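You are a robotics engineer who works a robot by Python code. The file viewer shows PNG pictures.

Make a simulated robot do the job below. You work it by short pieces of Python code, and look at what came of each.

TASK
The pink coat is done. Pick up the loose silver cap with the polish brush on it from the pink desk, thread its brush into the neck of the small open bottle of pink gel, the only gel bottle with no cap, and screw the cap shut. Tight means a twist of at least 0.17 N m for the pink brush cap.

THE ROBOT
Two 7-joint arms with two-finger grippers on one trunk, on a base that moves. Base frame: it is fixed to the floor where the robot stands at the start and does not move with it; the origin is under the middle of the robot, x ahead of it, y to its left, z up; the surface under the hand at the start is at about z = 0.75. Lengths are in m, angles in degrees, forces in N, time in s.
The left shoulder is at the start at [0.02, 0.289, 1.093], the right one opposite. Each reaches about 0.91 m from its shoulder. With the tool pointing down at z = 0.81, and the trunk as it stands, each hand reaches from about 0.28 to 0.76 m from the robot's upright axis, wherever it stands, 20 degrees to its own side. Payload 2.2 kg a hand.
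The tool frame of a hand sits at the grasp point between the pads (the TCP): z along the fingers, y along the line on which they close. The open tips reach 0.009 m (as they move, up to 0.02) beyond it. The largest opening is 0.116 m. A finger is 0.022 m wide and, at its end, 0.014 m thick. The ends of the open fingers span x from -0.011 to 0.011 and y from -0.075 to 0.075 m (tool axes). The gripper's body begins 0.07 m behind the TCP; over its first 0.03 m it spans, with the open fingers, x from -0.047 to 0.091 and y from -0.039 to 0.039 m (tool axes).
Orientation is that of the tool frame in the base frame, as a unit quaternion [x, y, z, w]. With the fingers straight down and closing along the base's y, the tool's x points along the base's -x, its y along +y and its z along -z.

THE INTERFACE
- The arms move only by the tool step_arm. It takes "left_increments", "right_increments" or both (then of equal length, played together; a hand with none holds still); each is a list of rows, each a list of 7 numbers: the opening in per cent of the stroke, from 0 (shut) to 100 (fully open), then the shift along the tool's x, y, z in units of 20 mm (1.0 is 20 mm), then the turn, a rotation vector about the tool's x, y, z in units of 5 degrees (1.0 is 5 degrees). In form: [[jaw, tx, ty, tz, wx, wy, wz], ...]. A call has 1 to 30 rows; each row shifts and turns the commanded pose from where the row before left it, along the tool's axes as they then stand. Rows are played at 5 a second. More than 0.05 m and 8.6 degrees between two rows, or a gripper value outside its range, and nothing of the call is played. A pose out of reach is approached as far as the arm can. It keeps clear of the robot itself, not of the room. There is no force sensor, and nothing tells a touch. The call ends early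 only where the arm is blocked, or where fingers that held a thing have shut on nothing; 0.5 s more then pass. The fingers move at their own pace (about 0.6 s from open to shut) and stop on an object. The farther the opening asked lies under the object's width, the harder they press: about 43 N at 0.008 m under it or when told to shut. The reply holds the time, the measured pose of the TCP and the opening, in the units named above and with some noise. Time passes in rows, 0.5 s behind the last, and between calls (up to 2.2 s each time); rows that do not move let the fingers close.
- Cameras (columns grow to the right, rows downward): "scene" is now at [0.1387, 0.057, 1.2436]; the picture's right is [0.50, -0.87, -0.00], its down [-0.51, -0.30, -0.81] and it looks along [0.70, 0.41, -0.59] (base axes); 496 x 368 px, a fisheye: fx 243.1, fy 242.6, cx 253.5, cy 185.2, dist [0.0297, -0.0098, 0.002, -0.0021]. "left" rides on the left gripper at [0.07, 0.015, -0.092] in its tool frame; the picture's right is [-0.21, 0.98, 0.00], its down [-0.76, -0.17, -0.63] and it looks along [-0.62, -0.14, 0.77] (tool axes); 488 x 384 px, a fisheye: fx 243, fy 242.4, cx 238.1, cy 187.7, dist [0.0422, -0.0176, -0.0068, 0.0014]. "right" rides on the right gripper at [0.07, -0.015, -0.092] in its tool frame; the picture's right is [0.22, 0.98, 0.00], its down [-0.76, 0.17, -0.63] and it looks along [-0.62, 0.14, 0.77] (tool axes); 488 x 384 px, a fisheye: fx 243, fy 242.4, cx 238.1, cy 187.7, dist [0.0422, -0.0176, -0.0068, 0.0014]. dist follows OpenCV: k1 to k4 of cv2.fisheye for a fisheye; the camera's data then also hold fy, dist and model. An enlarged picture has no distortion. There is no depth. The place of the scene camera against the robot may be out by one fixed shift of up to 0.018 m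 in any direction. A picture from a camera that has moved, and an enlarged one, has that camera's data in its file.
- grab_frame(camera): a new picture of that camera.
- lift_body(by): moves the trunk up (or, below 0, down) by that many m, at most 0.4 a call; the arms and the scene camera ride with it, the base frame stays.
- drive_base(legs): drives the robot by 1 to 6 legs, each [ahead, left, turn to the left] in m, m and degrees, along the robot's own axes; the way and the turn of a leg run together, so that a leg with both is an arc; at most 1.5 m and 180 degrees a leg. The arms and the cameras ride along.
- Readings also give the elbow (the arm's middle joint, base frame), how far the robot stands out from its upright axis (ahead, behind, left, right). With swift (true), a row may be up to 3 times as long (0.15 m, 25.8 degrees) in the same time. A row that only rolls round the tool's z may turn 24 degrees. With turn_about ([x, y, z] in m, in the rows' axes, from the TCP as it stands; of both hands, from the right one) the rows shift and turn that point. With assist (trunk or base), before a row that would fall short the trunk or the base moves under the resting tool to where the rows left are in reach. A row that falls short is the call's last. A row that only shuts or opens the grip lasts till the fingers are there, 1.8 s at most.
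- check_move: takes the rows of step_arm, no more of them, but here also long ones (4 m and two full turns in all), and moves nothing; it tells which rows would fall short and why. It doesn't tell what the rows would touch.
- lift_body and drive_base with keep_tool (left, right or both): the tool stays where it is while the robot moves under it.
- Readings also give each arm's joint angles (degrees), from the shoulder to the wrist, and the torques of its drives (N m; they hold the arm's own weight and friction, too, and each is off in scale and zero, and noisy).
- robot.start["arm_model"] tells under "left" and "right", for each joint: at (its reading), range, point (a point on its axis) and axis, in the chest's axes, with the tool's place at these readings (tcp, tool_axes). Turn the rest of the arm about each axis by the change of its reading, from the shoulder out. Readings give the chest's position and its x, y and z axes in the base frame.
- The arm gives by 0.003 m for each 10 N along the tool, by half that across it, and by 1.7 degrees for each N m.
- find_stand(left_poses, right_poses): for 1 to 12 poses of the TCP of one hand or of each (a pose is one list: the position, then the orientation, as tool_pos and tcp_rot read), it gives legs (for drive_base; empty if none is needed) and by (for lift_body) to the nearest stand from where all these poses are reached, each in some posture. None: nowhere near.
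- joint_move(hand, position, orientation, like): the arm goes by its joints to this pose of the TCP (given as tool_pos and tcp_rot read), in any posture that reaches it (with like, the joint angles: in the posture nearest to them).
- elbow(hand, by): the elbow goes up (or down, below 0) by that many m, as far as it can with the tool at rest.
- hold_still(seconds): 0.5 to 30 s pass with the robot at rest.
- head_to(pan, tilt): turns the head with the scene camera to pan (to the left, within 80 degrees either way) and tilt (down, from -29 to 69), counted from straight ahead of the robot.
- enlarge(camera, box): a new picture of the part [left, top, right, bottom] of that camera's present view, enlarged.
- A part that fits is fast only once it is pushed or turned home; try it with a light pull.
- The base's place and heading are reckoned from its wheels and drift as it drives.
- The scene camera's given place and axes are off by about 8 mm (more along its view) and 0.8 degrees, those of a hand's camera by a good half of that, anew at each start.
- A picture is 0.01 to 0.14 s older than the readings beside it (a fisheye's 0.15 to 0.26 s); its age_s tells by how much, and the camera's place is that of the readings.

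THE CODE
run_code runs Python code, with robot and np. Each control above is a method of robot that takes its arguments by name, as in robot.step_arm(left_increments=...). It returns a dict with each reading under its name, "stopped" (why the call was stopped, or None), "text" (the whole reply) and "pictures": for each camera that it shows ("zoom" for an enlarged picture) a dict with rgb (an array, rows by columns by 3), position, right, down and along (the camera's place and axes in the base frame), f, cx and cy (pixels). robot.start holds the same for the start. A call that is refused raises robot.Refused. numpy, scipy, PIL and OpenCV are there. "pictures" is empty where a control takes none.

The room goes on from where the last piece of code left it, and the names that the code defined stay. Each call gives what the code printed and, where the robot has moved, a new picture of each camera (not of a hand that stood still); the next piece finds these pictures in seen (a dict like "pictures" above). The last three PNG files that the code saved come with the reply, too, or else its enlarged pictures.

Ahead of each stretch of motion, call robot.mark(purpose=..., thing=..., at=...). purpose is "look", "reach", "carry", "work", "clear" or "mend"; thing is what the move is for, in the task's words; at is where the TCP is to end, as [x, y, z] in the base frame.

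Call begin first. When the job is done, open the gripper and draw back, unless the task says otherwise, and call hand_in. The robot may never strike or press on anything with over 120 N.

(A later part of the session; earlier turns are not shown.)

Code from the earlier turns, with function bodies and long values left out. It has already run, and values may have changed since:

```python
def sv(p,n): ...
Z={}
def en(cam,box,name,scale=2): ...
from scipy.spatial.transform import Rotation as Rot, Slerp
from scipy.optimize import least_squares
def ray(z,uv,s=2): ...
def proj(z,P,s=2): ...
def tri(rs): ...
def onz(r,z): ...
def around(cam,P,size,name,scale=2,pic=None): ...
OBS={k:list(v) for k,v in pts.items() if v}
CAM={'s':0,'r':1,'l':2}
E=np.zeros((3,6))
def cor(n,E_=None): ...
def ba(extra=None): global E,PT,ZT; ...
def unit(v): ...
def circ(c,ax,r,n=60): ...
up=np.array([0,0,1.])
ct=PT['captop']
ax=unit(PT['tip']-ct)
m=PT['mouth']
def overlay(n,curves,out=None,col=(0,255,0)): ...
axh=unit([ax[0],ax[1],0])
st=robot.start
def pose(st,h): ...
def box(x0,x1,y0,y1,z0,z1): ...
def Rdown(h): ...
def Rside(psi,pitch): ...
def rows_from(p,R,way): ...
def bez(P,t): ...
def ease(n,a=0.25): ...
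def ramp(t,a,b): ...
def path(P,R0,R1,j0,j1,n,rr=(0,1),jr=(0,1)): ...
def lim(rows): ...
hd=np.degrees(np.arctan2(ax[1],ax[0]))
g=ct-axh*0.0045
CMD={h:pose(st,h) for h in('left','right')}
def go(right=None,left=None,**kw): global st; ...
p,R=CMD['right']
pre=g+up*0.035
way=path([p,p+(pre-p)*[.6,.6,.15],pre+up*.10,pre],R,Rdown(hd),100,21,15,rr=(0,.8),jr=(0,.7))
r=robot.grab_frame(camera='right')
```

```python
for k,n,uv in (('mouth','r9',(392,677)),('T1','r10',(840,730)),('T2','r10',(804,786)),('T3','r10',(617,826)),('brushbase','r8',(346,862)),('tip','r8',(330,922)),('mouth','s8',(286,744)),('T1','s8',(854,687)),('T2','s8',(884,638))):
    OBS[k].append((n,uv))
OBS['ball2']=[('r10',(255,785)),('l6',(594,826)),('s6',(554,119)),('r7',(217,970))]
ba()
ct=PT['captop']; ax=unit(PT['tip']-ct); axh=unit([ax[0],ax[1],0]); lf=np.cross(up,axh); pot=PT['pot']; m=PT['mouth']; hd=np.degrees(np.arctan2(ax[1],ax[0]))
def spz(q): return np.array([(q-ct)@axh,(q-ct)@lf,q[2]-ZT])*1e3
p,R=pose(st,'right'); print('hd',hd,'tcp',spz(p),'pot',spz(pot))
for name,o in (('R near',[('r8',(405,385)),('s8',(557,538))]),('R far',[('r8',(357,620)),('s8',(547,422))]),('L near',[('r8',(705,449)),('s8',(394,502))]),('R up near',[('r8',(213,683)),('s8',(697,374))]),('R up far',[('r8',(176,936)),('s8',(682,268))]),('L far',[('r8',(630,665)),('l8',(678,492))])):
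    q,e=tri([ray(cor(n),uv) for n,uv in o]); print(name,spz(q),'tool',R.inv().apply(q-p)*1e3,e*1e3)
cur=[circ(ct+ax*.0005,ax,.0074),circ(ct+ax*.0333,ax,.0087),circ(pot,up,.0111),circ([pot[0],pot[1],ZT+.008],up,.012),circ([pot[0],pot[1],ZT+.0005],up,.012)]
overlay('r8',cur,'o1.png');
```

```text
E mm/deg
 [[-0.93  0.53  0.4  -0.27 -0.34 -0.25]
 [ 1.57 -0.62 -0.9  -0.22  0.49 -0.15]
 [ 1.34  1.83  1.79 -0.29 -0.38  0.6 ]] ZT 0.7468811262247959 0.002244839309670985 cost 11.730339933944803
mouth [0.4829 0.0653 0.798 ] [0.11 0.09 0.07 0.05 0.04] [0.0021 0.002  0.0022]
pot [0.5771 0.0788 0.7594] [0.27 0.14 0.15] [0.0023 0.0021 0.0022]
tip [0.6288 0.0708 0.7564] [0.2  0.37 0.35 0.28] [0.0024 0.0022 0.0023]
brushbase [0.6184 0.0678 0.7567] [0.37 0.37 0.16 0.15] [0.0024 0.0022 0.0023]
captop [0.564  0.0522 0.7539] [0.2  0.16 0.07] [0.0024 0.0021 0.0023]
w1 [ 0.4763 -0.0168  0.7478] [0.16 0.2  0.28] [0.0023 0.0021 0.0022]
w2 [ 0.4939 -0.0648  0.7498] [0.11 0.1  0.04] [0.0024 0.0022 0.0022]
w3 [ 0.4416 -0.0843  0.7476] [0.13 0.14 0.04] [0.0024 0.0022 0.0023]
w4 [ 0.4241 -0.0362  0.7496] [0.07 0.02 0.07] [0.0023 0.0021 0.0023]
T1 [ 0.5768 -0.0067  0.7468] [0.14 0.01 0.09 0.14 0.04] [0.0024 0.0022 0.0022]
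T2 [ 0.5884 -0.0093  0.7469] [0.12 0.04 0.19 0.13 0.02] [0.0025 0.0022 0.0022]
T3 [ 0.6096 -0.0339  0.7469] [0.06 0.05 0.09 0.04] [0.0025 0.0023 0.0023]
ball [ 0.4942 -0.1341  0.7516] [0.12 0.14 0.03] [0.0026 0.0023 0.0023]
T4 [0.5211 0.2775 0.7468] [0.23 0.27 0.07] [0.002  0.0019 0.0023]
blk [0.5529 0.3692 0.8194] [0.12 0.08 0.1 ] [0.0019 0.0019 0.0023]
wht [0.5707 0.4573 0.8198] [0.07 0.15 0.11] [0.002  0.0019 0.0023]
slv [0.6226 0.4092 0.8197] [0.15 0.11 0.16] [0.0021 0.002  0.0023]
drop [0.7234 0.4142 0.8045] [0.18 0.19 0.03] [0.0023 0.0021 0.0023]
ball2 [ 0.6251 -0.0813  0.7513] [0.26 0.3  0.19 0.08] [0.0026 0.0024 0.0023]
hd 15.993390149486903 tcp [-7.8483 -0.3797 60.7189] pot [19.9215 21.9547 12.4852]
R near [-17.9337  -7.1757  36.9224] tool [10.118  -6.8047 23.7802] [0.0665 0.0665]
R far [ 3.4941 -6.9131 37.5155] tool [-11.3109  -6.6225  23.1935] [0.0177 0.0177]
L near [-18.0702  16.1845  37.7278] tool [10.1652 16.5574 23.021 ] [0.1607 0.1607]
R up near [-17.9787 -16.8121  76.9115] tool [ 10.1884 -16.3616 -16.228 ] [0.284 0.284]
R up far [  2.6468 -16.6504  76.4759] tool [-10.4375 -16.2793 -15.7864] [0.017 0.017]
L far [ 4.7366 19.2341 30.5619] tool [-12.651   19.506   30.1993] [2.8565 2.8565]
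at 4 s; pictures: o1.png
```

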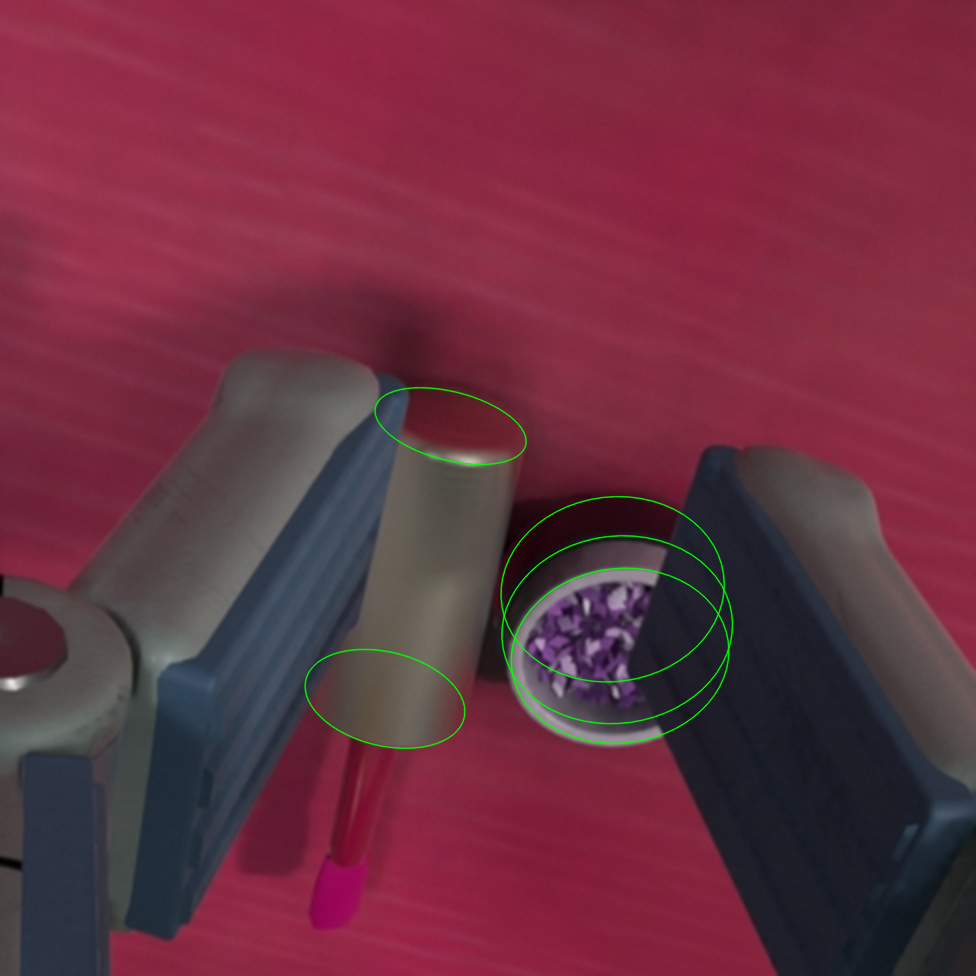

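```python
for name,o in (('L up near',[('r8',(932,806)),('s8',(385,312))]),):
    q,e=tri([ray(cor(n),uv) for n,uv in o]); print(name,spz(q),'tool',R.inv().apply(q-p)*1e3,e*1e3)
OBS['fRn']=[('r8',(405,385)),('s8',(557,538))];OBS['fRf']=[('r8',(357,620)),('s8',(547,422))];OBS['fLn']=[('r8',(705,449)),('s8',(394,502))]
CT={'r':(np.array([0.07,-0.015,-0.092])),'l':np.array([0.07,0.015,-0.092])}
p8,R8=pose(st,'right')
print('cam in tool now',R8.inv().apply(Z['r8']['position']-p8),'start',pose(robot.start,'right')[1].inv().apply(Z['r1']['position']-pose(robot.start,'right')[0]))
def extra(E_,P,zt):
    a,b,c=[R8.inv().apply(P[k]-p8) for k in('fRn','fRf','fLn')]
    return [(a[1]+c[1])/2/.0005,(a[0]+b[0])/2/.0005,((a[2]+b[2]+c[2])/3-.0197)/.0008]
ba(extra)
def upd():
    global ct,ax,axh,lf,pot,m,hd
    ct=PT['captop']; ax=unit(PT['tip']-ct); axh=unit([ax[0],ax[1],0]); lf=np.cross(up,axh); pot=PT['pot']; m=PT['mouth']; hd=np.degrees(np.arctan2(ax[1],ax[0]))
upd()
print(hd,'tcp',spz(p8),'pot',spz(pot))
for k in('fRn','fRf','fLn'): print(k,spz(PT[k]),R8.inv().apply(PT[k]-p8)*1e3)
```

```text
L up near [-18.2427  25.7064  77.3419] tool [ 10.2903  26.1583 -16.5742] [0.582 0.582]
cam in tool now [ 0.068 -0.016 -0.091] start [ 0.0697 -0.0157 -0.0918]
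E mm/deg
 [[ 1.91 -0.09 -3.61 -0.15 -0.23 -0.24]
 [-2.66 -0.08 -4.3  -0.37  0.39 -0.09]
 [-1.91  5.08  0.22 -0.42 -0.43  0.68]] ZT 0.7496173186838748 0.0010279550798130428 cost 16.012751029163038
mouth [0.4837 0.0609 0.8007] [0.1  0.07 0.04 0.08 0.05] [0.0007 0.0005 0.001 ]
pot [0.5784 0.0743 0.7621] [0.26 0.13 0.14] [0.0008 0.0006 0.001 ]
tip [0.6301 0.0662 0.7594] [0.18 0.37 0.38 0.21] [0.001  0.0007 0.0012]
brushbase [0.6197 0.0633 0.7595] [0.4  0.36 0.19 0.2 ] [0.001  0.0007 0.0012]
captop [0.5652 0.0477 0.7566] [0.21 0.17 0.08] [0.0009 0.0007 0.0012]
w1 [ 0.4771 -0.0214  0.7503] [0.16 0.22 0.29] [0.0008 0.0006 0.001 ]
w2 [ 0.4947 -0.0695  0.7523] [0.12 0.11 0.04] [0.0009 0.0006 0.0011]
w3 [ 0.4422 -0.0889  0.7501] [0.14 0.16 0.04] [0.0009 0.0006 0.0011]
w4 [ 0.4248 -0.0407  0.752 ] [0.08 0.03 0.06] [0.0009 0.0006 0.0011]
T1 [ 0.5778 -0.0114  0.7496] [0.12 0.02 0.09 0.1  0.04] [0.0009 0.0006 0.001 ]
T2 [ 0.5895 -0.014   0.7497] [0.12 0.04 0.19 0.1  0.01] [0.0009 0.0006 0.001 ]
T3 [ 0.6107 -0.0387  0.7497] [0.06 0.05 0.09 0.08] [0.0009 0.0006 0.001 ]
ball [ 0.4948 -0.139   0.7541] [0.12 0.16 0.04] [0.001  0.0006 0.0011]
T4 [0.5225 0.2735 0.7495] [0.22 0.27 0.06] [0.0009 0.0007 0.0011]
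blk [0.5544 0.3655 0.8222] [0.13 0.08 0.1 ] [0.001  0.0009 0.0011]
wht [0.5724 0.4537 0.8227] [0.06 0.16 0.11] [0.0012 0.0011 0.0013]
slv [0.6244 0.4054 0.8227] [0.16 0.12 0.18] [0.0012 0.001  0.0012]
drop [0.7254 0.4103 0.8078] [0.19 0.16 0.04] [0.0013 0.001  0.0012]
ball2 [ 0.6262 -0.0863  0.7542] [0.27 0.3  0.2  0.1 ] [0.001  0.0007 0.0011]
fRn [0.5496 0.0358 0.7869] [0.03 0.03] [0.0007 0.0005 0.0011]
fRf [0.57   0.0419 0.7877] [0.02 0.02] [0.0008 0.0006 0.0012]
fLn [0.5431 0.0583 0.7876] [0.12 0.12] [0.0009 0.0005 0.001 ]
15.918680295651797 tcp [-7.7011  4.2915 57.9827] pot [19.9691 22.0058 12.5162]
fRn [-18.2534  -7.1415  37.2822] [ 10.6164 -11.4198  20.6749]
fRf [ 3.0434 -6.843  38.1169] [-10.6819 -11.2285  19.8466]
fLn [-18.3363  16.245   38.0154] [10.5795 11.9682 19.9881]
at 4 s; pictures: none, as the robot has not moved
```

```python
p,R=CMD['right']
d=axh*0.0030-lf*0.0045-up*0.0235
R1=Rdown(hd)
go(right=path([p,p+d*[1,1,.4],p+d],R,R1,21,21,4))
def camtcp(n):
    z=Z[n]; z0=Z[n[0]+'1']; p0,R0=pose(robot.start,{'r':'right','l':'left'}[n[0]])
    C=Rot.from_matrix(np.c_[z['right'],z['down'],z['along']]); C0=Rot.from_matrix(np.c_[z0['right'],z0['down'],z0['along']])
    D=C*C0.inv(); return z['position']+D.apply(p0-z0['position']),D*R0
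around('right',ct+up*.005,130,'r11'); around('scene',ct+up*.005,36,'s11'); around('left',ct+up*.005,40,'l11')
pa,Ra=camtcp('r8'); pb,Rb=camtcp('r11'); print(pa,pb,(pb-pa)*1e3,d*1e3)
FT={k:Ra.inv().apply(PT[k]-pa) for k in('fRn','fRf','fLn')}
for k in FT: print(k,spz(pb+Rb.apply(FT[k])))
cur=[circ(ct+ax*.0005,ax,.0074),circ(ct+ax*.0333,ax,.0087),circ(pot,up,.0111),circ([pot[0],pot[1],ZT+.0005],up,.012)]
overlay('r11',cur,'r11.png');
```

```text
right 4 rows, max step (np.float64(0.007371780393969075), np.float64(0.07596411096182984))
right pos [0.5603 0.0459 0.7819] err mm [-1.6 -1.   1.2] rot err [0.23 0.03 0.29] grip 0.0228 
 q [107.2, -17.8, 33.8, 59.5, -34.2, -54.0, 32.7] 
 tau [22.77, 3.29, 3.71, -5.33, -0.03, 0.09, -0.1] elbow [0.3571, -0.1597, 1.1671]
stopped None t 5.3 chest [0.0063, 0.002, 1.0914] [-0.0011, 0.0019, 0.2]
[0.5585 0.0496 0.8068] [0.5602 0.0469 0.7827] [  1.7657  -2.7047 -24.0862] [  4.1192  -3.5046 -23.5   ]
fRn [-17.3301 -10.1805  13.1912]
fRf [ 3.9681 -9.8776 13.9879]
fLn [-17.4186  13.204   13.9834]
at 5 s; pictures: scene, right, s11.png, l11.png, r11.png
```

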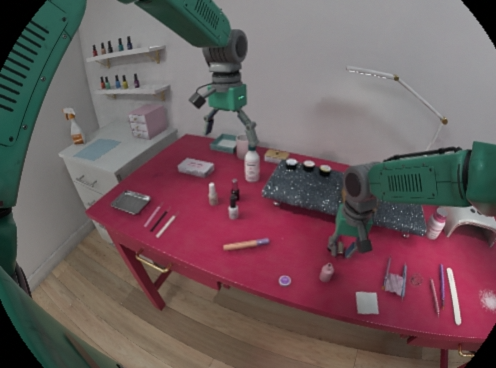

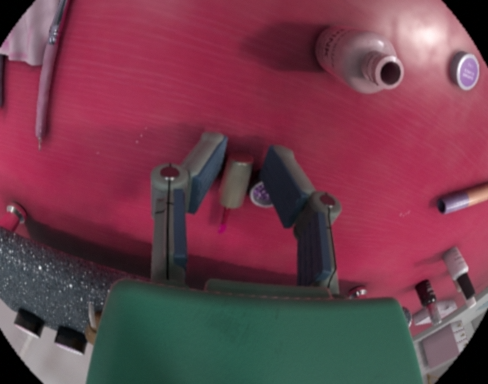

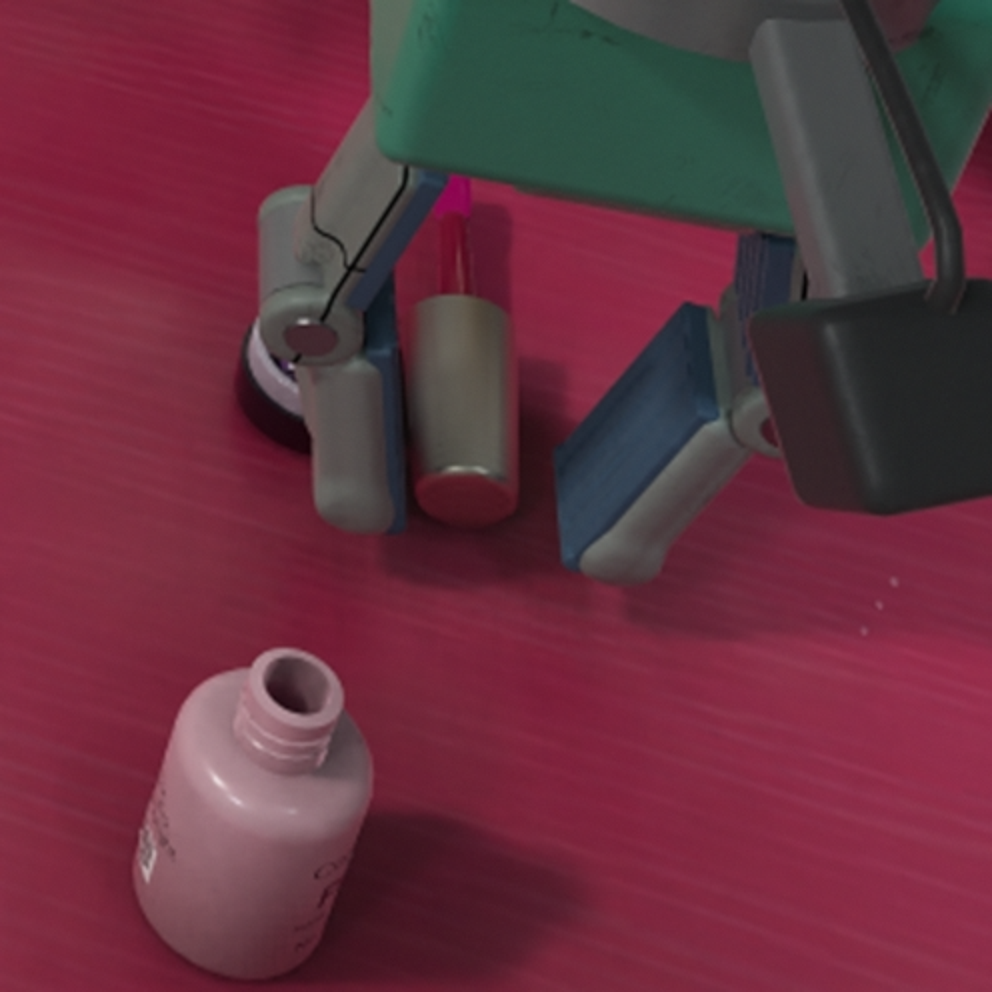

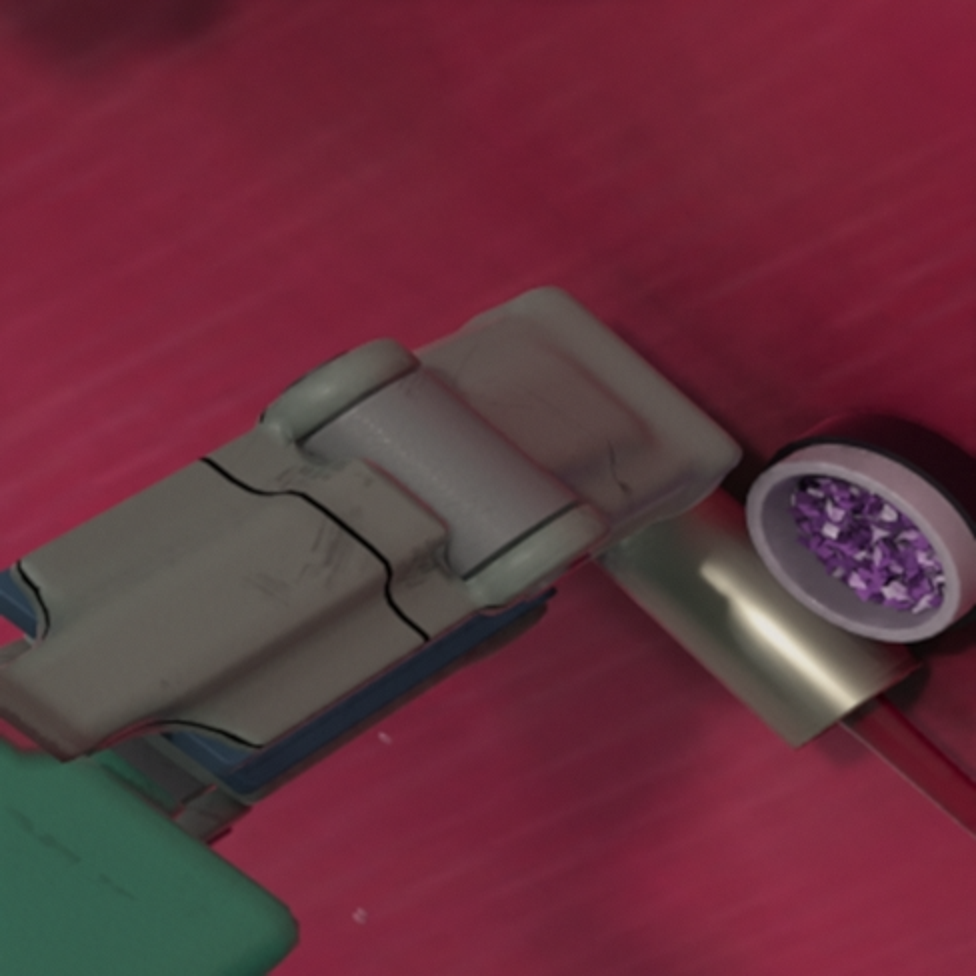

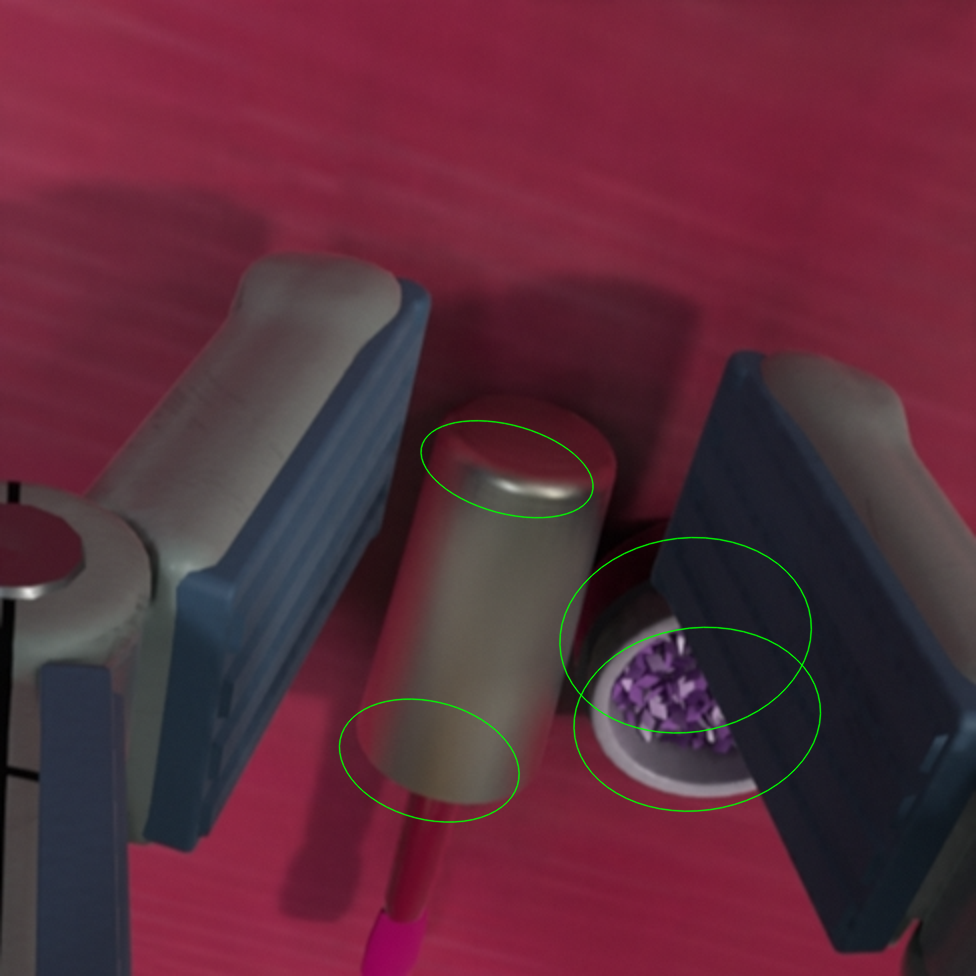

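```python
SH={}
def shot(n): return (n[0],)+tuple(np.round(Z[n]['position'],4))
def cor(n,E_=None,SH_=None):
    z=Z[n]; e=(E if E_ is None else E_)[CAM[n[0]]]+(SH if SH_ is None else SH_).get(shot(n),np.zeros(6))
    Rm=np.c_[z['right'],z['down'],z['along']]; R2=Rm@Rot.from_rotvec(e[3:]).as_matrix()
    o=dict(z); o['position']=z['position']+Rm@e[:3]; o['right'],o['down'],o['along']=R2.T; return o
def resect(obs,sp=.001,sa=.12):
    k=shot(obs[0][0])
    def res(x):
        r=list(x[:3]/sp)+list(x[3:]/np.radians(sa))
        for n,uv,P in obs:
            o,d=ray(cor(n,SH_={k:x}),uv); r+=list(np.cross((PT[P] if isinstance(P,str) else P)-o,d)/.00015)
        return np.array(r)
    s=least_squares(res,np.zeros(6),x_scale=1e-3); SH[k]=s.x; print('resect',k[0],(s.x[:3]*1e3).round(2),np.degrees(s.x[3:]).round(2),'cost',round(s.cost,2))
resect([('s11',(297,688),'mouth'),('s11',(864,630),'T1'),('s11',(894,581),'T2'),('s11',(466,499),'captop')])
around('right',m,90,'r12'); around('right',[0.60,-0.04,ZT],150,'r13')
print(shot('r11'),shot('r12'),shot('r13'))
for k in('T1','T2','T3','ball2'): print(k,proj(cor('r13'),PT[k]))
for k in('captop','pot','brushbase'): print(k,proj(cor('r11'),PT[k]))
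```

```text
resect s [-0.25 -0.29 -0.01] [-0.01  0.02  0.05] cost 0.37
('r', np.float64(0.4978), np.float64(0.0123), np.float64(0.8745)) ('r', np.float64(0.4978), np.float64(0.0123), np.float64(0.8745)) ('r', np.float64(0.4978), np.float64(0.0123), np.float64(0.8745))
T1 [878.8374 528.5227]
T2 [845.1344 579.5674]
T3 [667.9329 615.1019]
ball2 [317.1285 579.2631]
captop [508.4749 461.9362]
pot [696.3626 722.9264]
brushbase [384.6455 931.1868]
at 5 s; pictures: r12.png, r13.png
```

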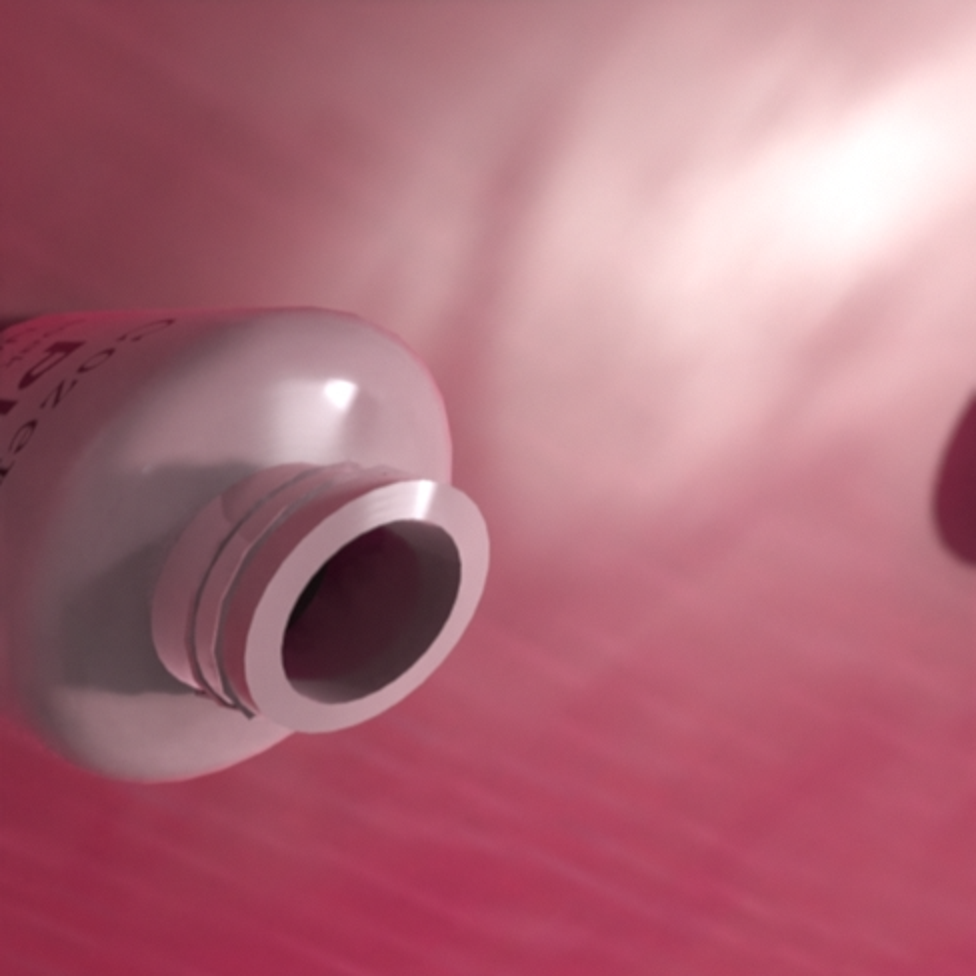

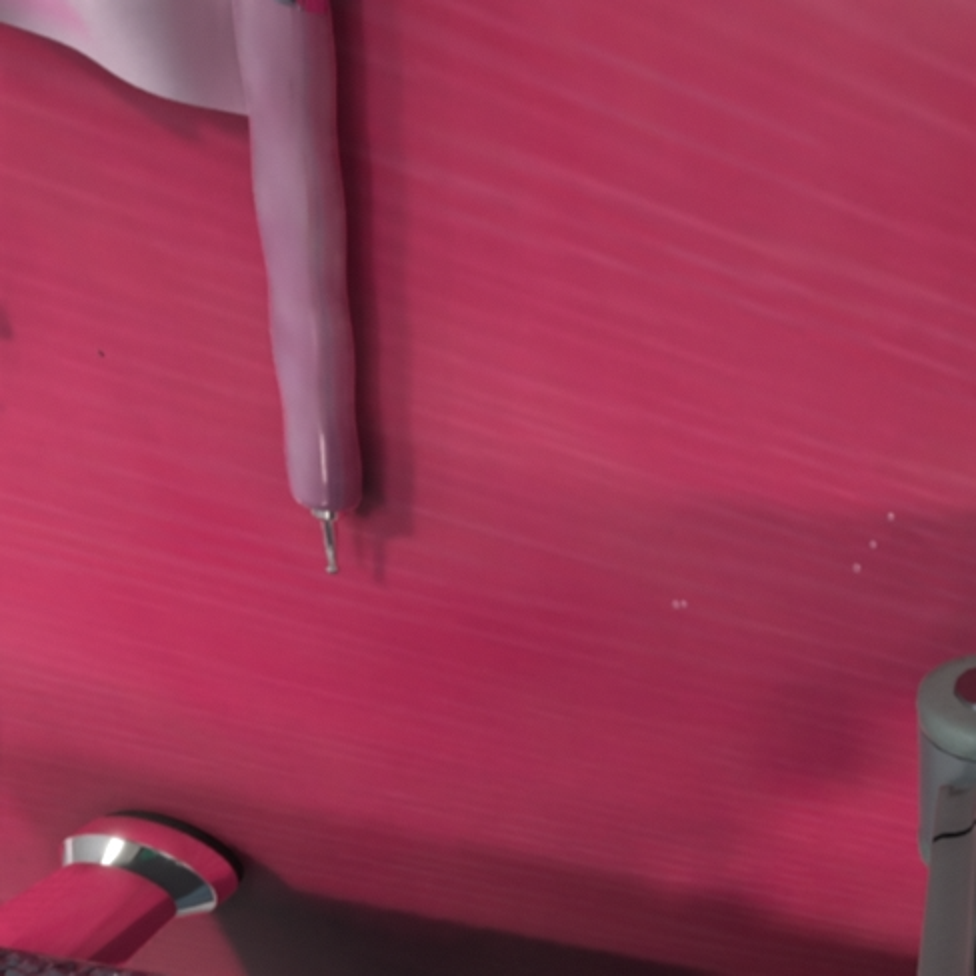

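```python
resect([('r12',(371,611),'mouth'),('r13',(891,516),'T1'),('r13',(857,568),'T2'),('r13',(679,604),'T3'),('r13',(332,568),'ball2'),('r11',(403,915),'brushbase')])
def camtcp(n):
    z=cor(n); z0=cor(n[0]+'1',SH_={}); p0,R0=pose(robot.start,{'r':'right','l':'left'}[n[0]])
    C=Rot.from_matrix(np.c_[z['right'],z['down'],z['along']]); C0=Rot.from_matrix(np.c_[z0['right'],z0['down'],z0['along']])
    D=C*C0.inv(); return z['position']+D.apply(p0-z0['position']),D*R0
pa,Ra=camtcp('r8'); pb,Rb=camtcp('r11'); print(pa,pb,(pb-pa)*1e3,d*1e3,CMD['right'][0])
FT={k:Ra.inv().apply(PT[k]-pa) for k in('fRn','fRf','fLn')}
for k in FT: print(k,spz(pb+Rb.apply(FT[k])))
for name,o in (('R near',[('r11',(427,289)),('s11',(564,566))]),('R far',[('r11',(379,526)),('s11',(554,452))]),('L near',[('r11',(729,354)),('s11',(404,529))])):
    q,e=tri([ray(cor(n),uv) for n,uv in o]); print(name,spz(q),e*1e3)
overlay('r11',cur,'r11.png');
```

```text
resect r [-1.54  1.76  0.08] [-0.01 -0.13 -0.06] cost 5.2
[0.5585 0.0496 0.8068] [0.5624 0.046  0.7837] [  3.8901  -3.6086 -23.0322] [  4.1192  -3.5046 -23.5   ] [0.5619 0.0469 0.7807]
fRn [-15.5282 -11.6699  14.2614]
fRf [  5.7696 -11.3781  15.0718]
fLn [-15.603   11.7164  15.0005]
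R near [-16.0846 -11.788   15.4082] [0.0603 0.0603]
R far [  5.0662 -11.5047  15.9942] [0.0354 0.0354]
L near [-15.5815  11.5213  15.4494] [0.3344 0.3344]
at 5 s; pictures: r11.png
```

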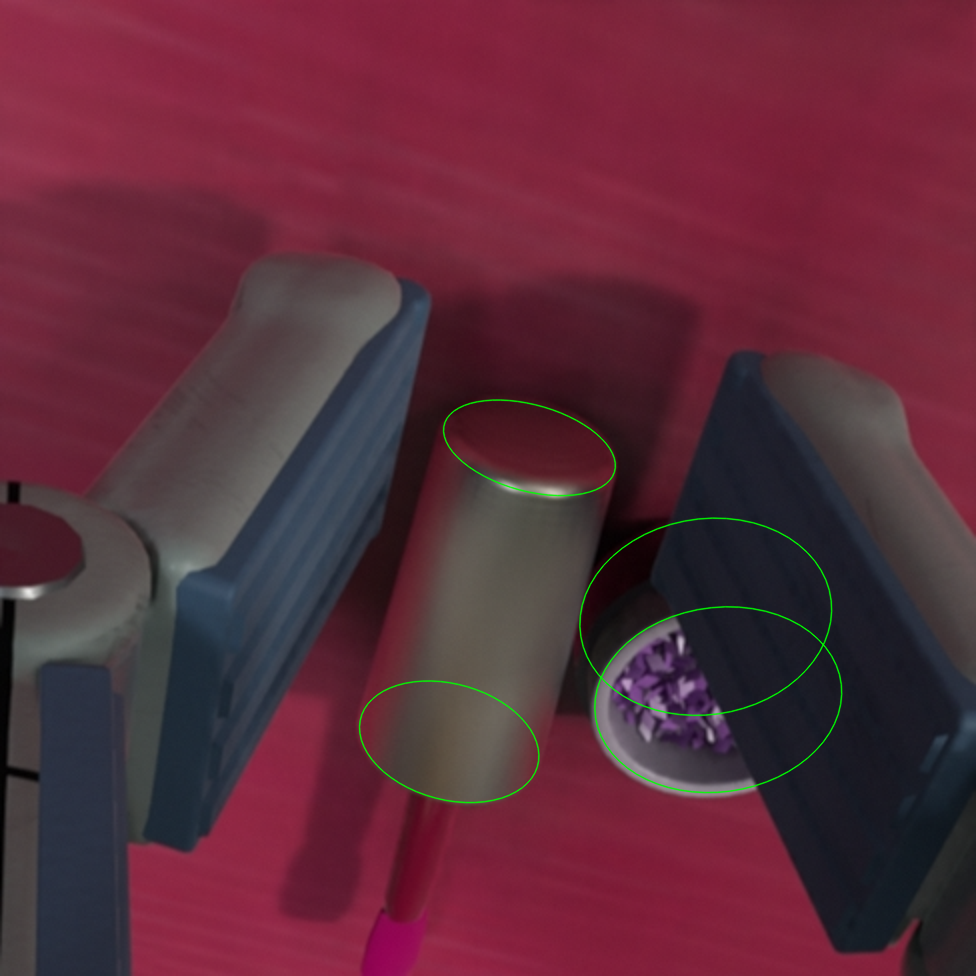

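```python
p,R=CMD['right']
d=axh*0.0008-up*0.0122
go(right=path([p,p+d],R,R,21,21,3))
around('right',ct+up*.005,130,'r14'); around('scene',ct+up*.005,36,'s14'); around('left',ct+up*.005,40,'l14')
```

```text
right 3 rows, max step (np.float64(0.004475100294105346), np.float64(0.0))
right pos [0.5614 0.0456 0.7707] err mm [-1.2 -1.5  2.2] rot err [-0.02  0.11 -0.29] grip 0.0228 
 q [104.6, -16.7, 36.2, 58.3, -38.8, -54.9, 34.8] 
 tau [22.88, 2.1, 4.41, -5.72, -0.1, 0.03, -0.13] elbow [0.3615, -0.1658, 1.1548]
stopped None t 6.1 chest [0.0065, 0.0018, 1.091] [-0.0011, 0.0019, 0.2]
at 6 s; pictures: scene, right, r14.png, s14.png, l14.png
```

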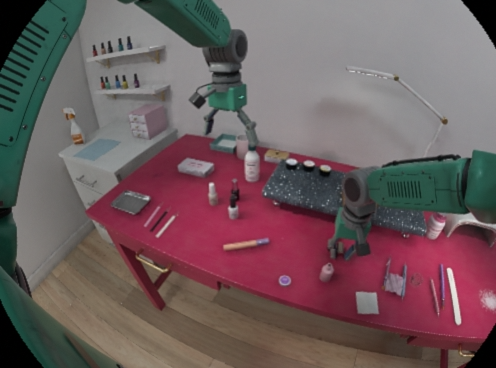

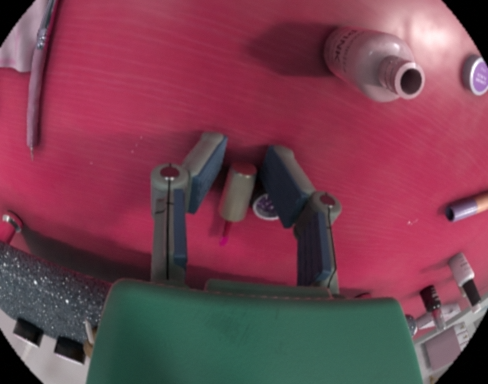

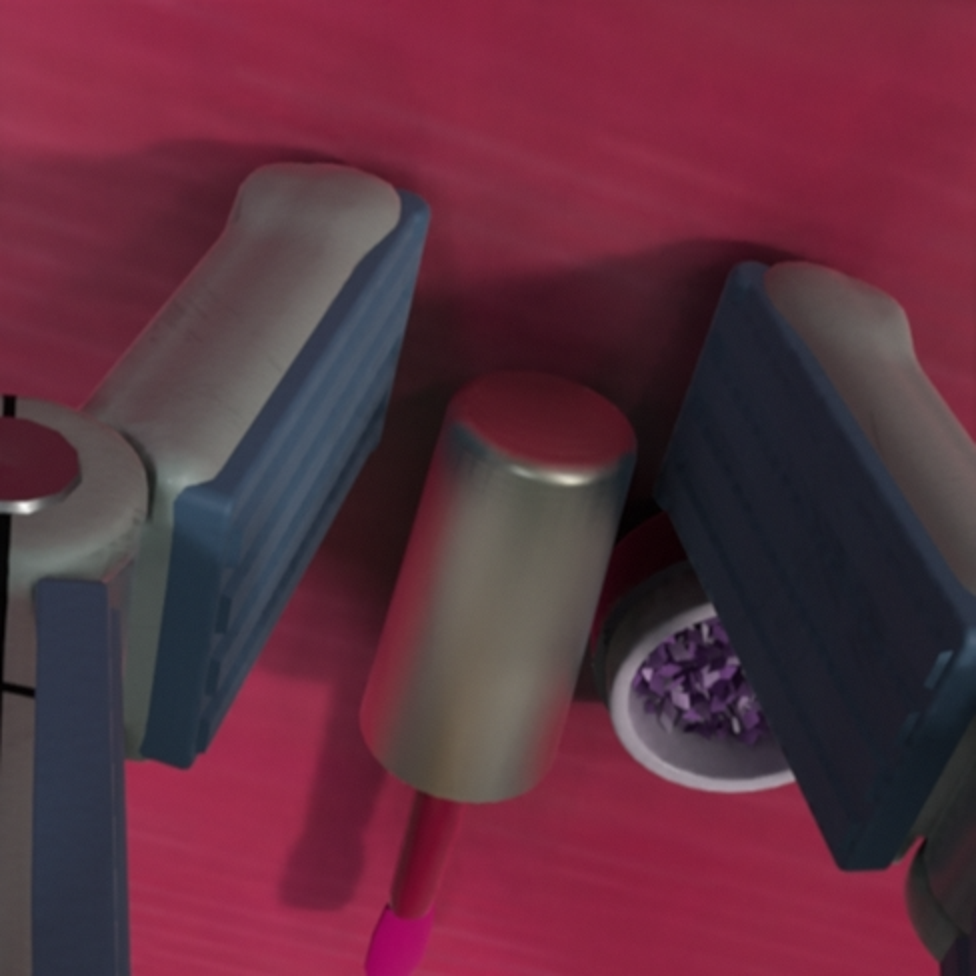

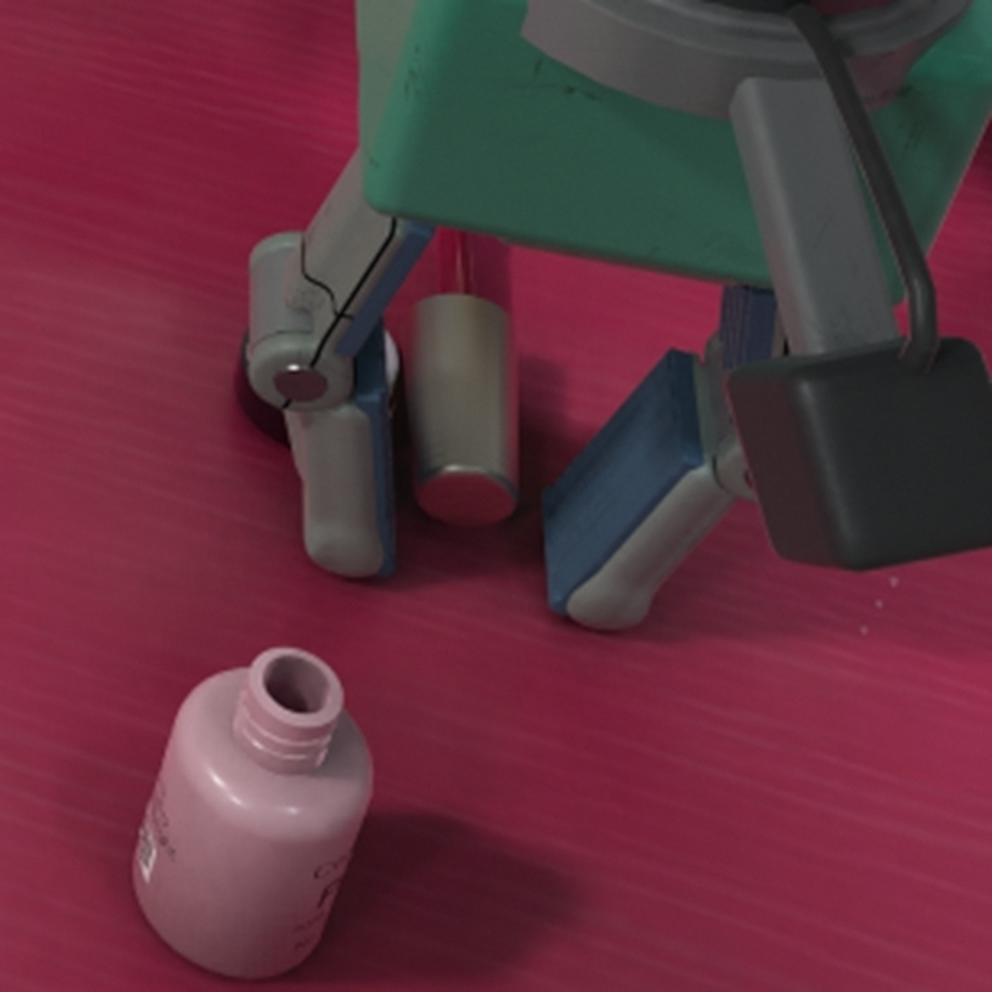

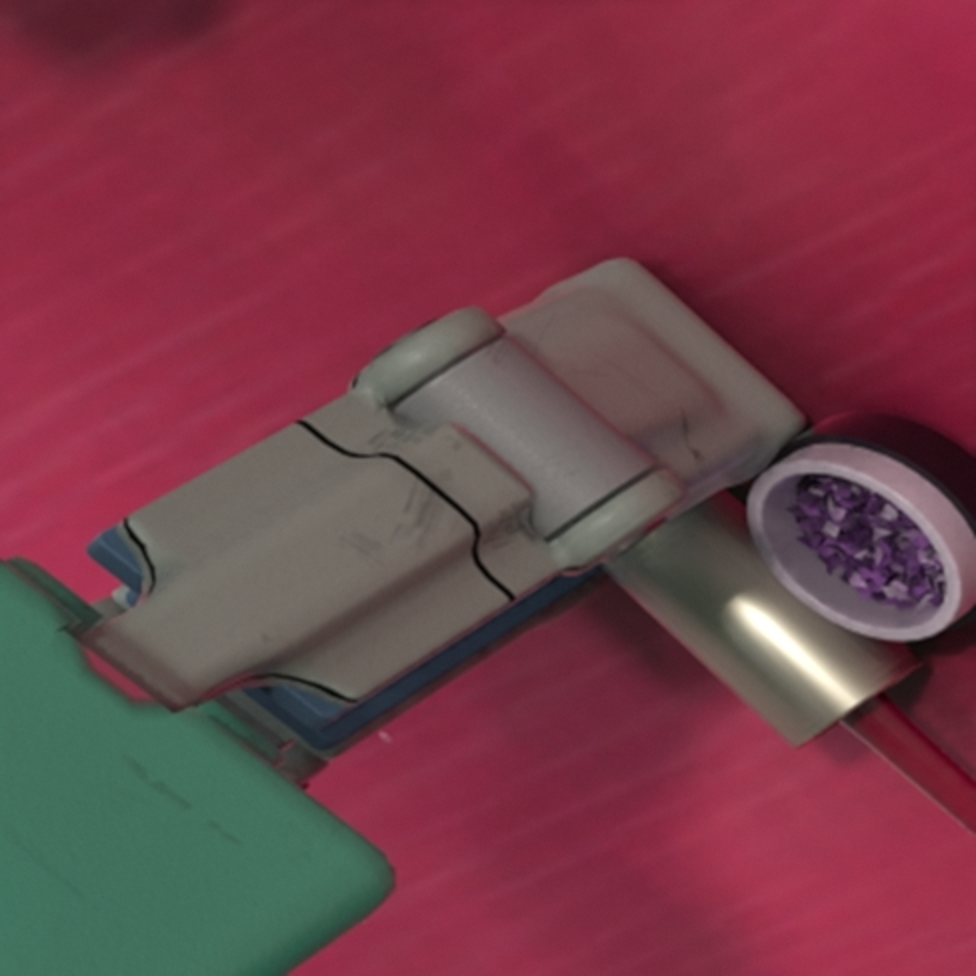

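```python
p,R=CMD['right']
go(right=[(p,R,14),(p,R,8)])
around('right',ct+up*.005+ax*.01,130,'r15'); around('scene',ct+up*.005,36,'s15'); around('left',ct+up*.005+ax*.015,40,'l15')
```

```text
right 2 rows, max step (np.float64(0.0), np.float64(0.0))
right pos [0.5613 0.0453 0.7709] err mm [-1.3 -1.8  2.4] rot err [ 0.02 -0.11 -0.18] grip 0.0123 
 q [104.9, -16.6, 36.0, 58.9, -38.9, -54.3, 35.0] 
 tau [22.77, 2.9, 4.41, -5.33, -0.01, -0.03, -0.17] elbow [0.3594, -0.1687, 1.1566]
stopped None t 7.5 chest [0.0064, 0.0019, 1.091] [-0.0011, 0.0019, 0.2]
at 8 s; pictures: scene, right, r15.png, s15.png, l15.png
```

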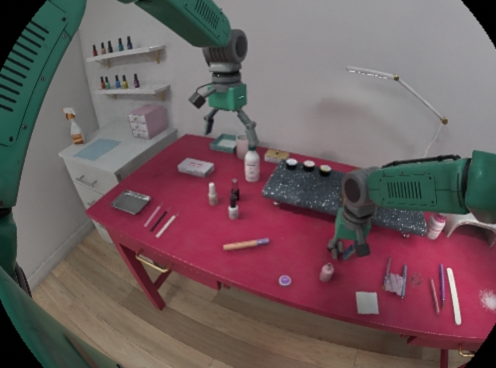

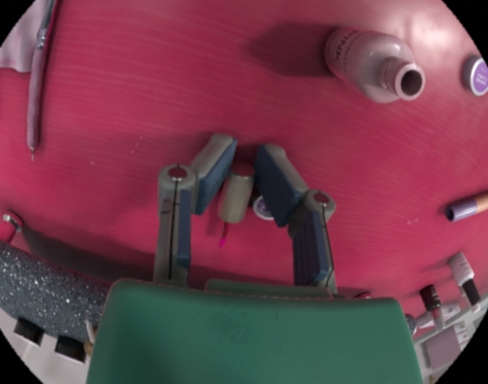

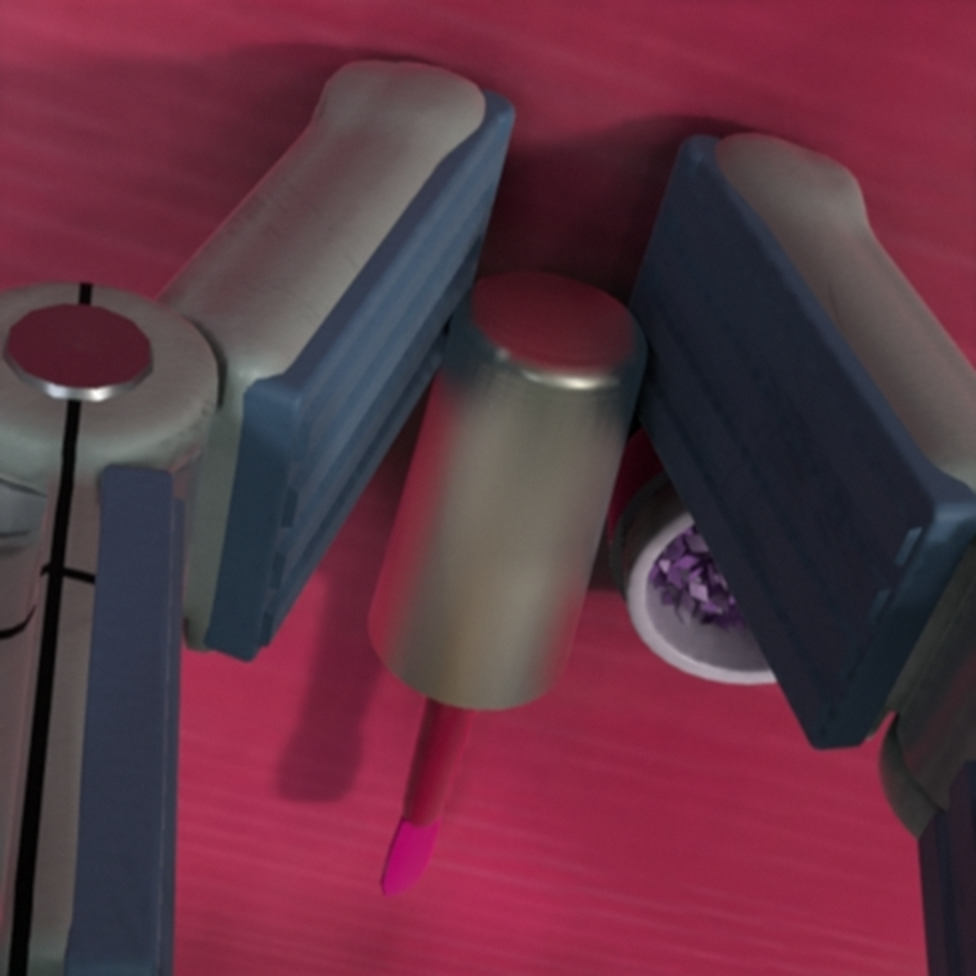

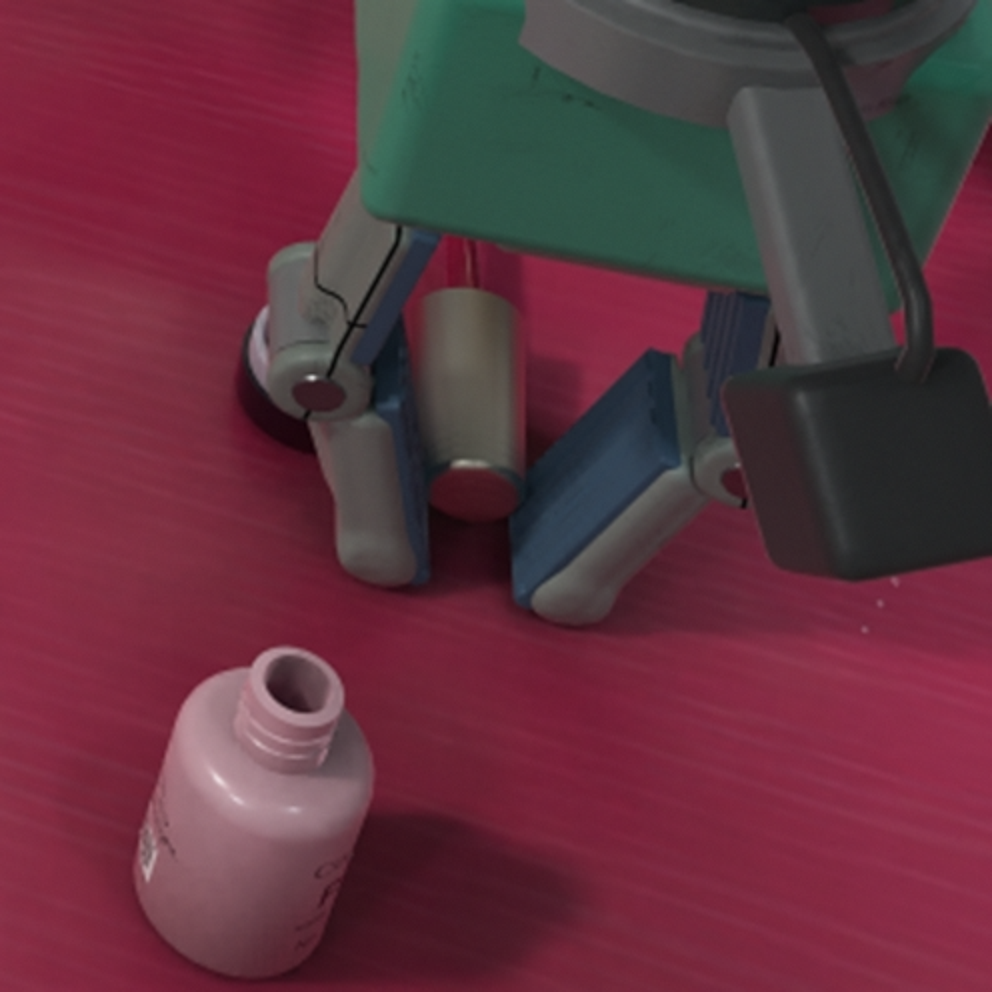

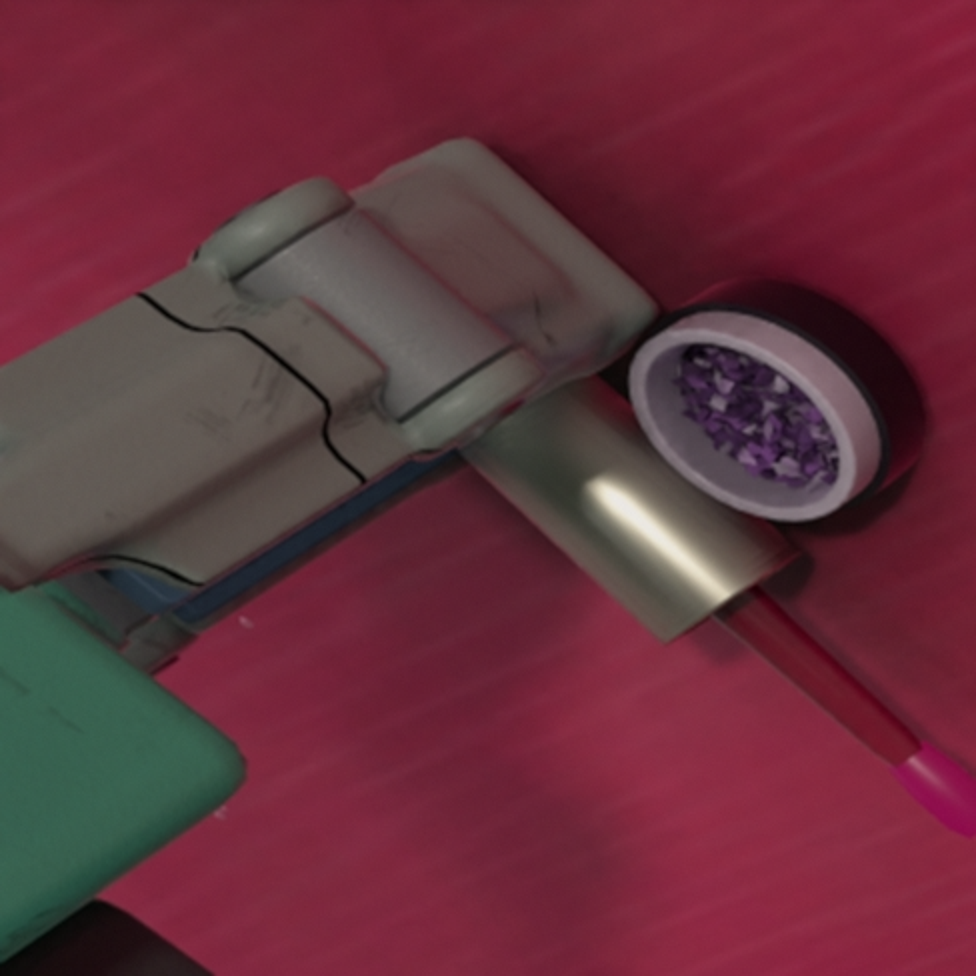

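```python
p,R=CMD['right']
robot.mark(purpose='carry',thing='silver cap with the polish brush',at=[float(m[0]-.003),float(m[1]-.013),0.88])
q=p+up*0.035-lf*0.018-axh*0.006
go(right=path([p,p+up*.015-lf*.003-axh*.002,q],R,R,8,8,5))
def inhand(name,size=150):
    return en('right',[165,120,165+size,120+size],name)
inhand('r16'); c=q+axh*.035-up*.014; around('scene',c,40,'s16'); around('left',c,50,'l16')
```

```text
right 5 rows, max step (np.float64(0.010738969657536832), np.float64(0.0))
right pos [0.5608 0.028  0.8046] err mm [-1.  -0.2  1.1] rot err [ 0.15 -0.21 -0.18] grip 0.0123 
 q [110.3, -13.6, 36.9, 64.7, -37.8, -54.2, 34.7] 
 tau [22.42, 2.68, 4.56, -5.87, 0.05, -0.04, -0.21] elbow [0.3596, -0.1822, 1.1915]
stopped None t 9.0 chest [0.0063, 0.0017, 1.091] [-0.0011, 0.0019, 0.2]
at 9 s; pictures: scene, right, r16.png, s16.png, l16.png
```

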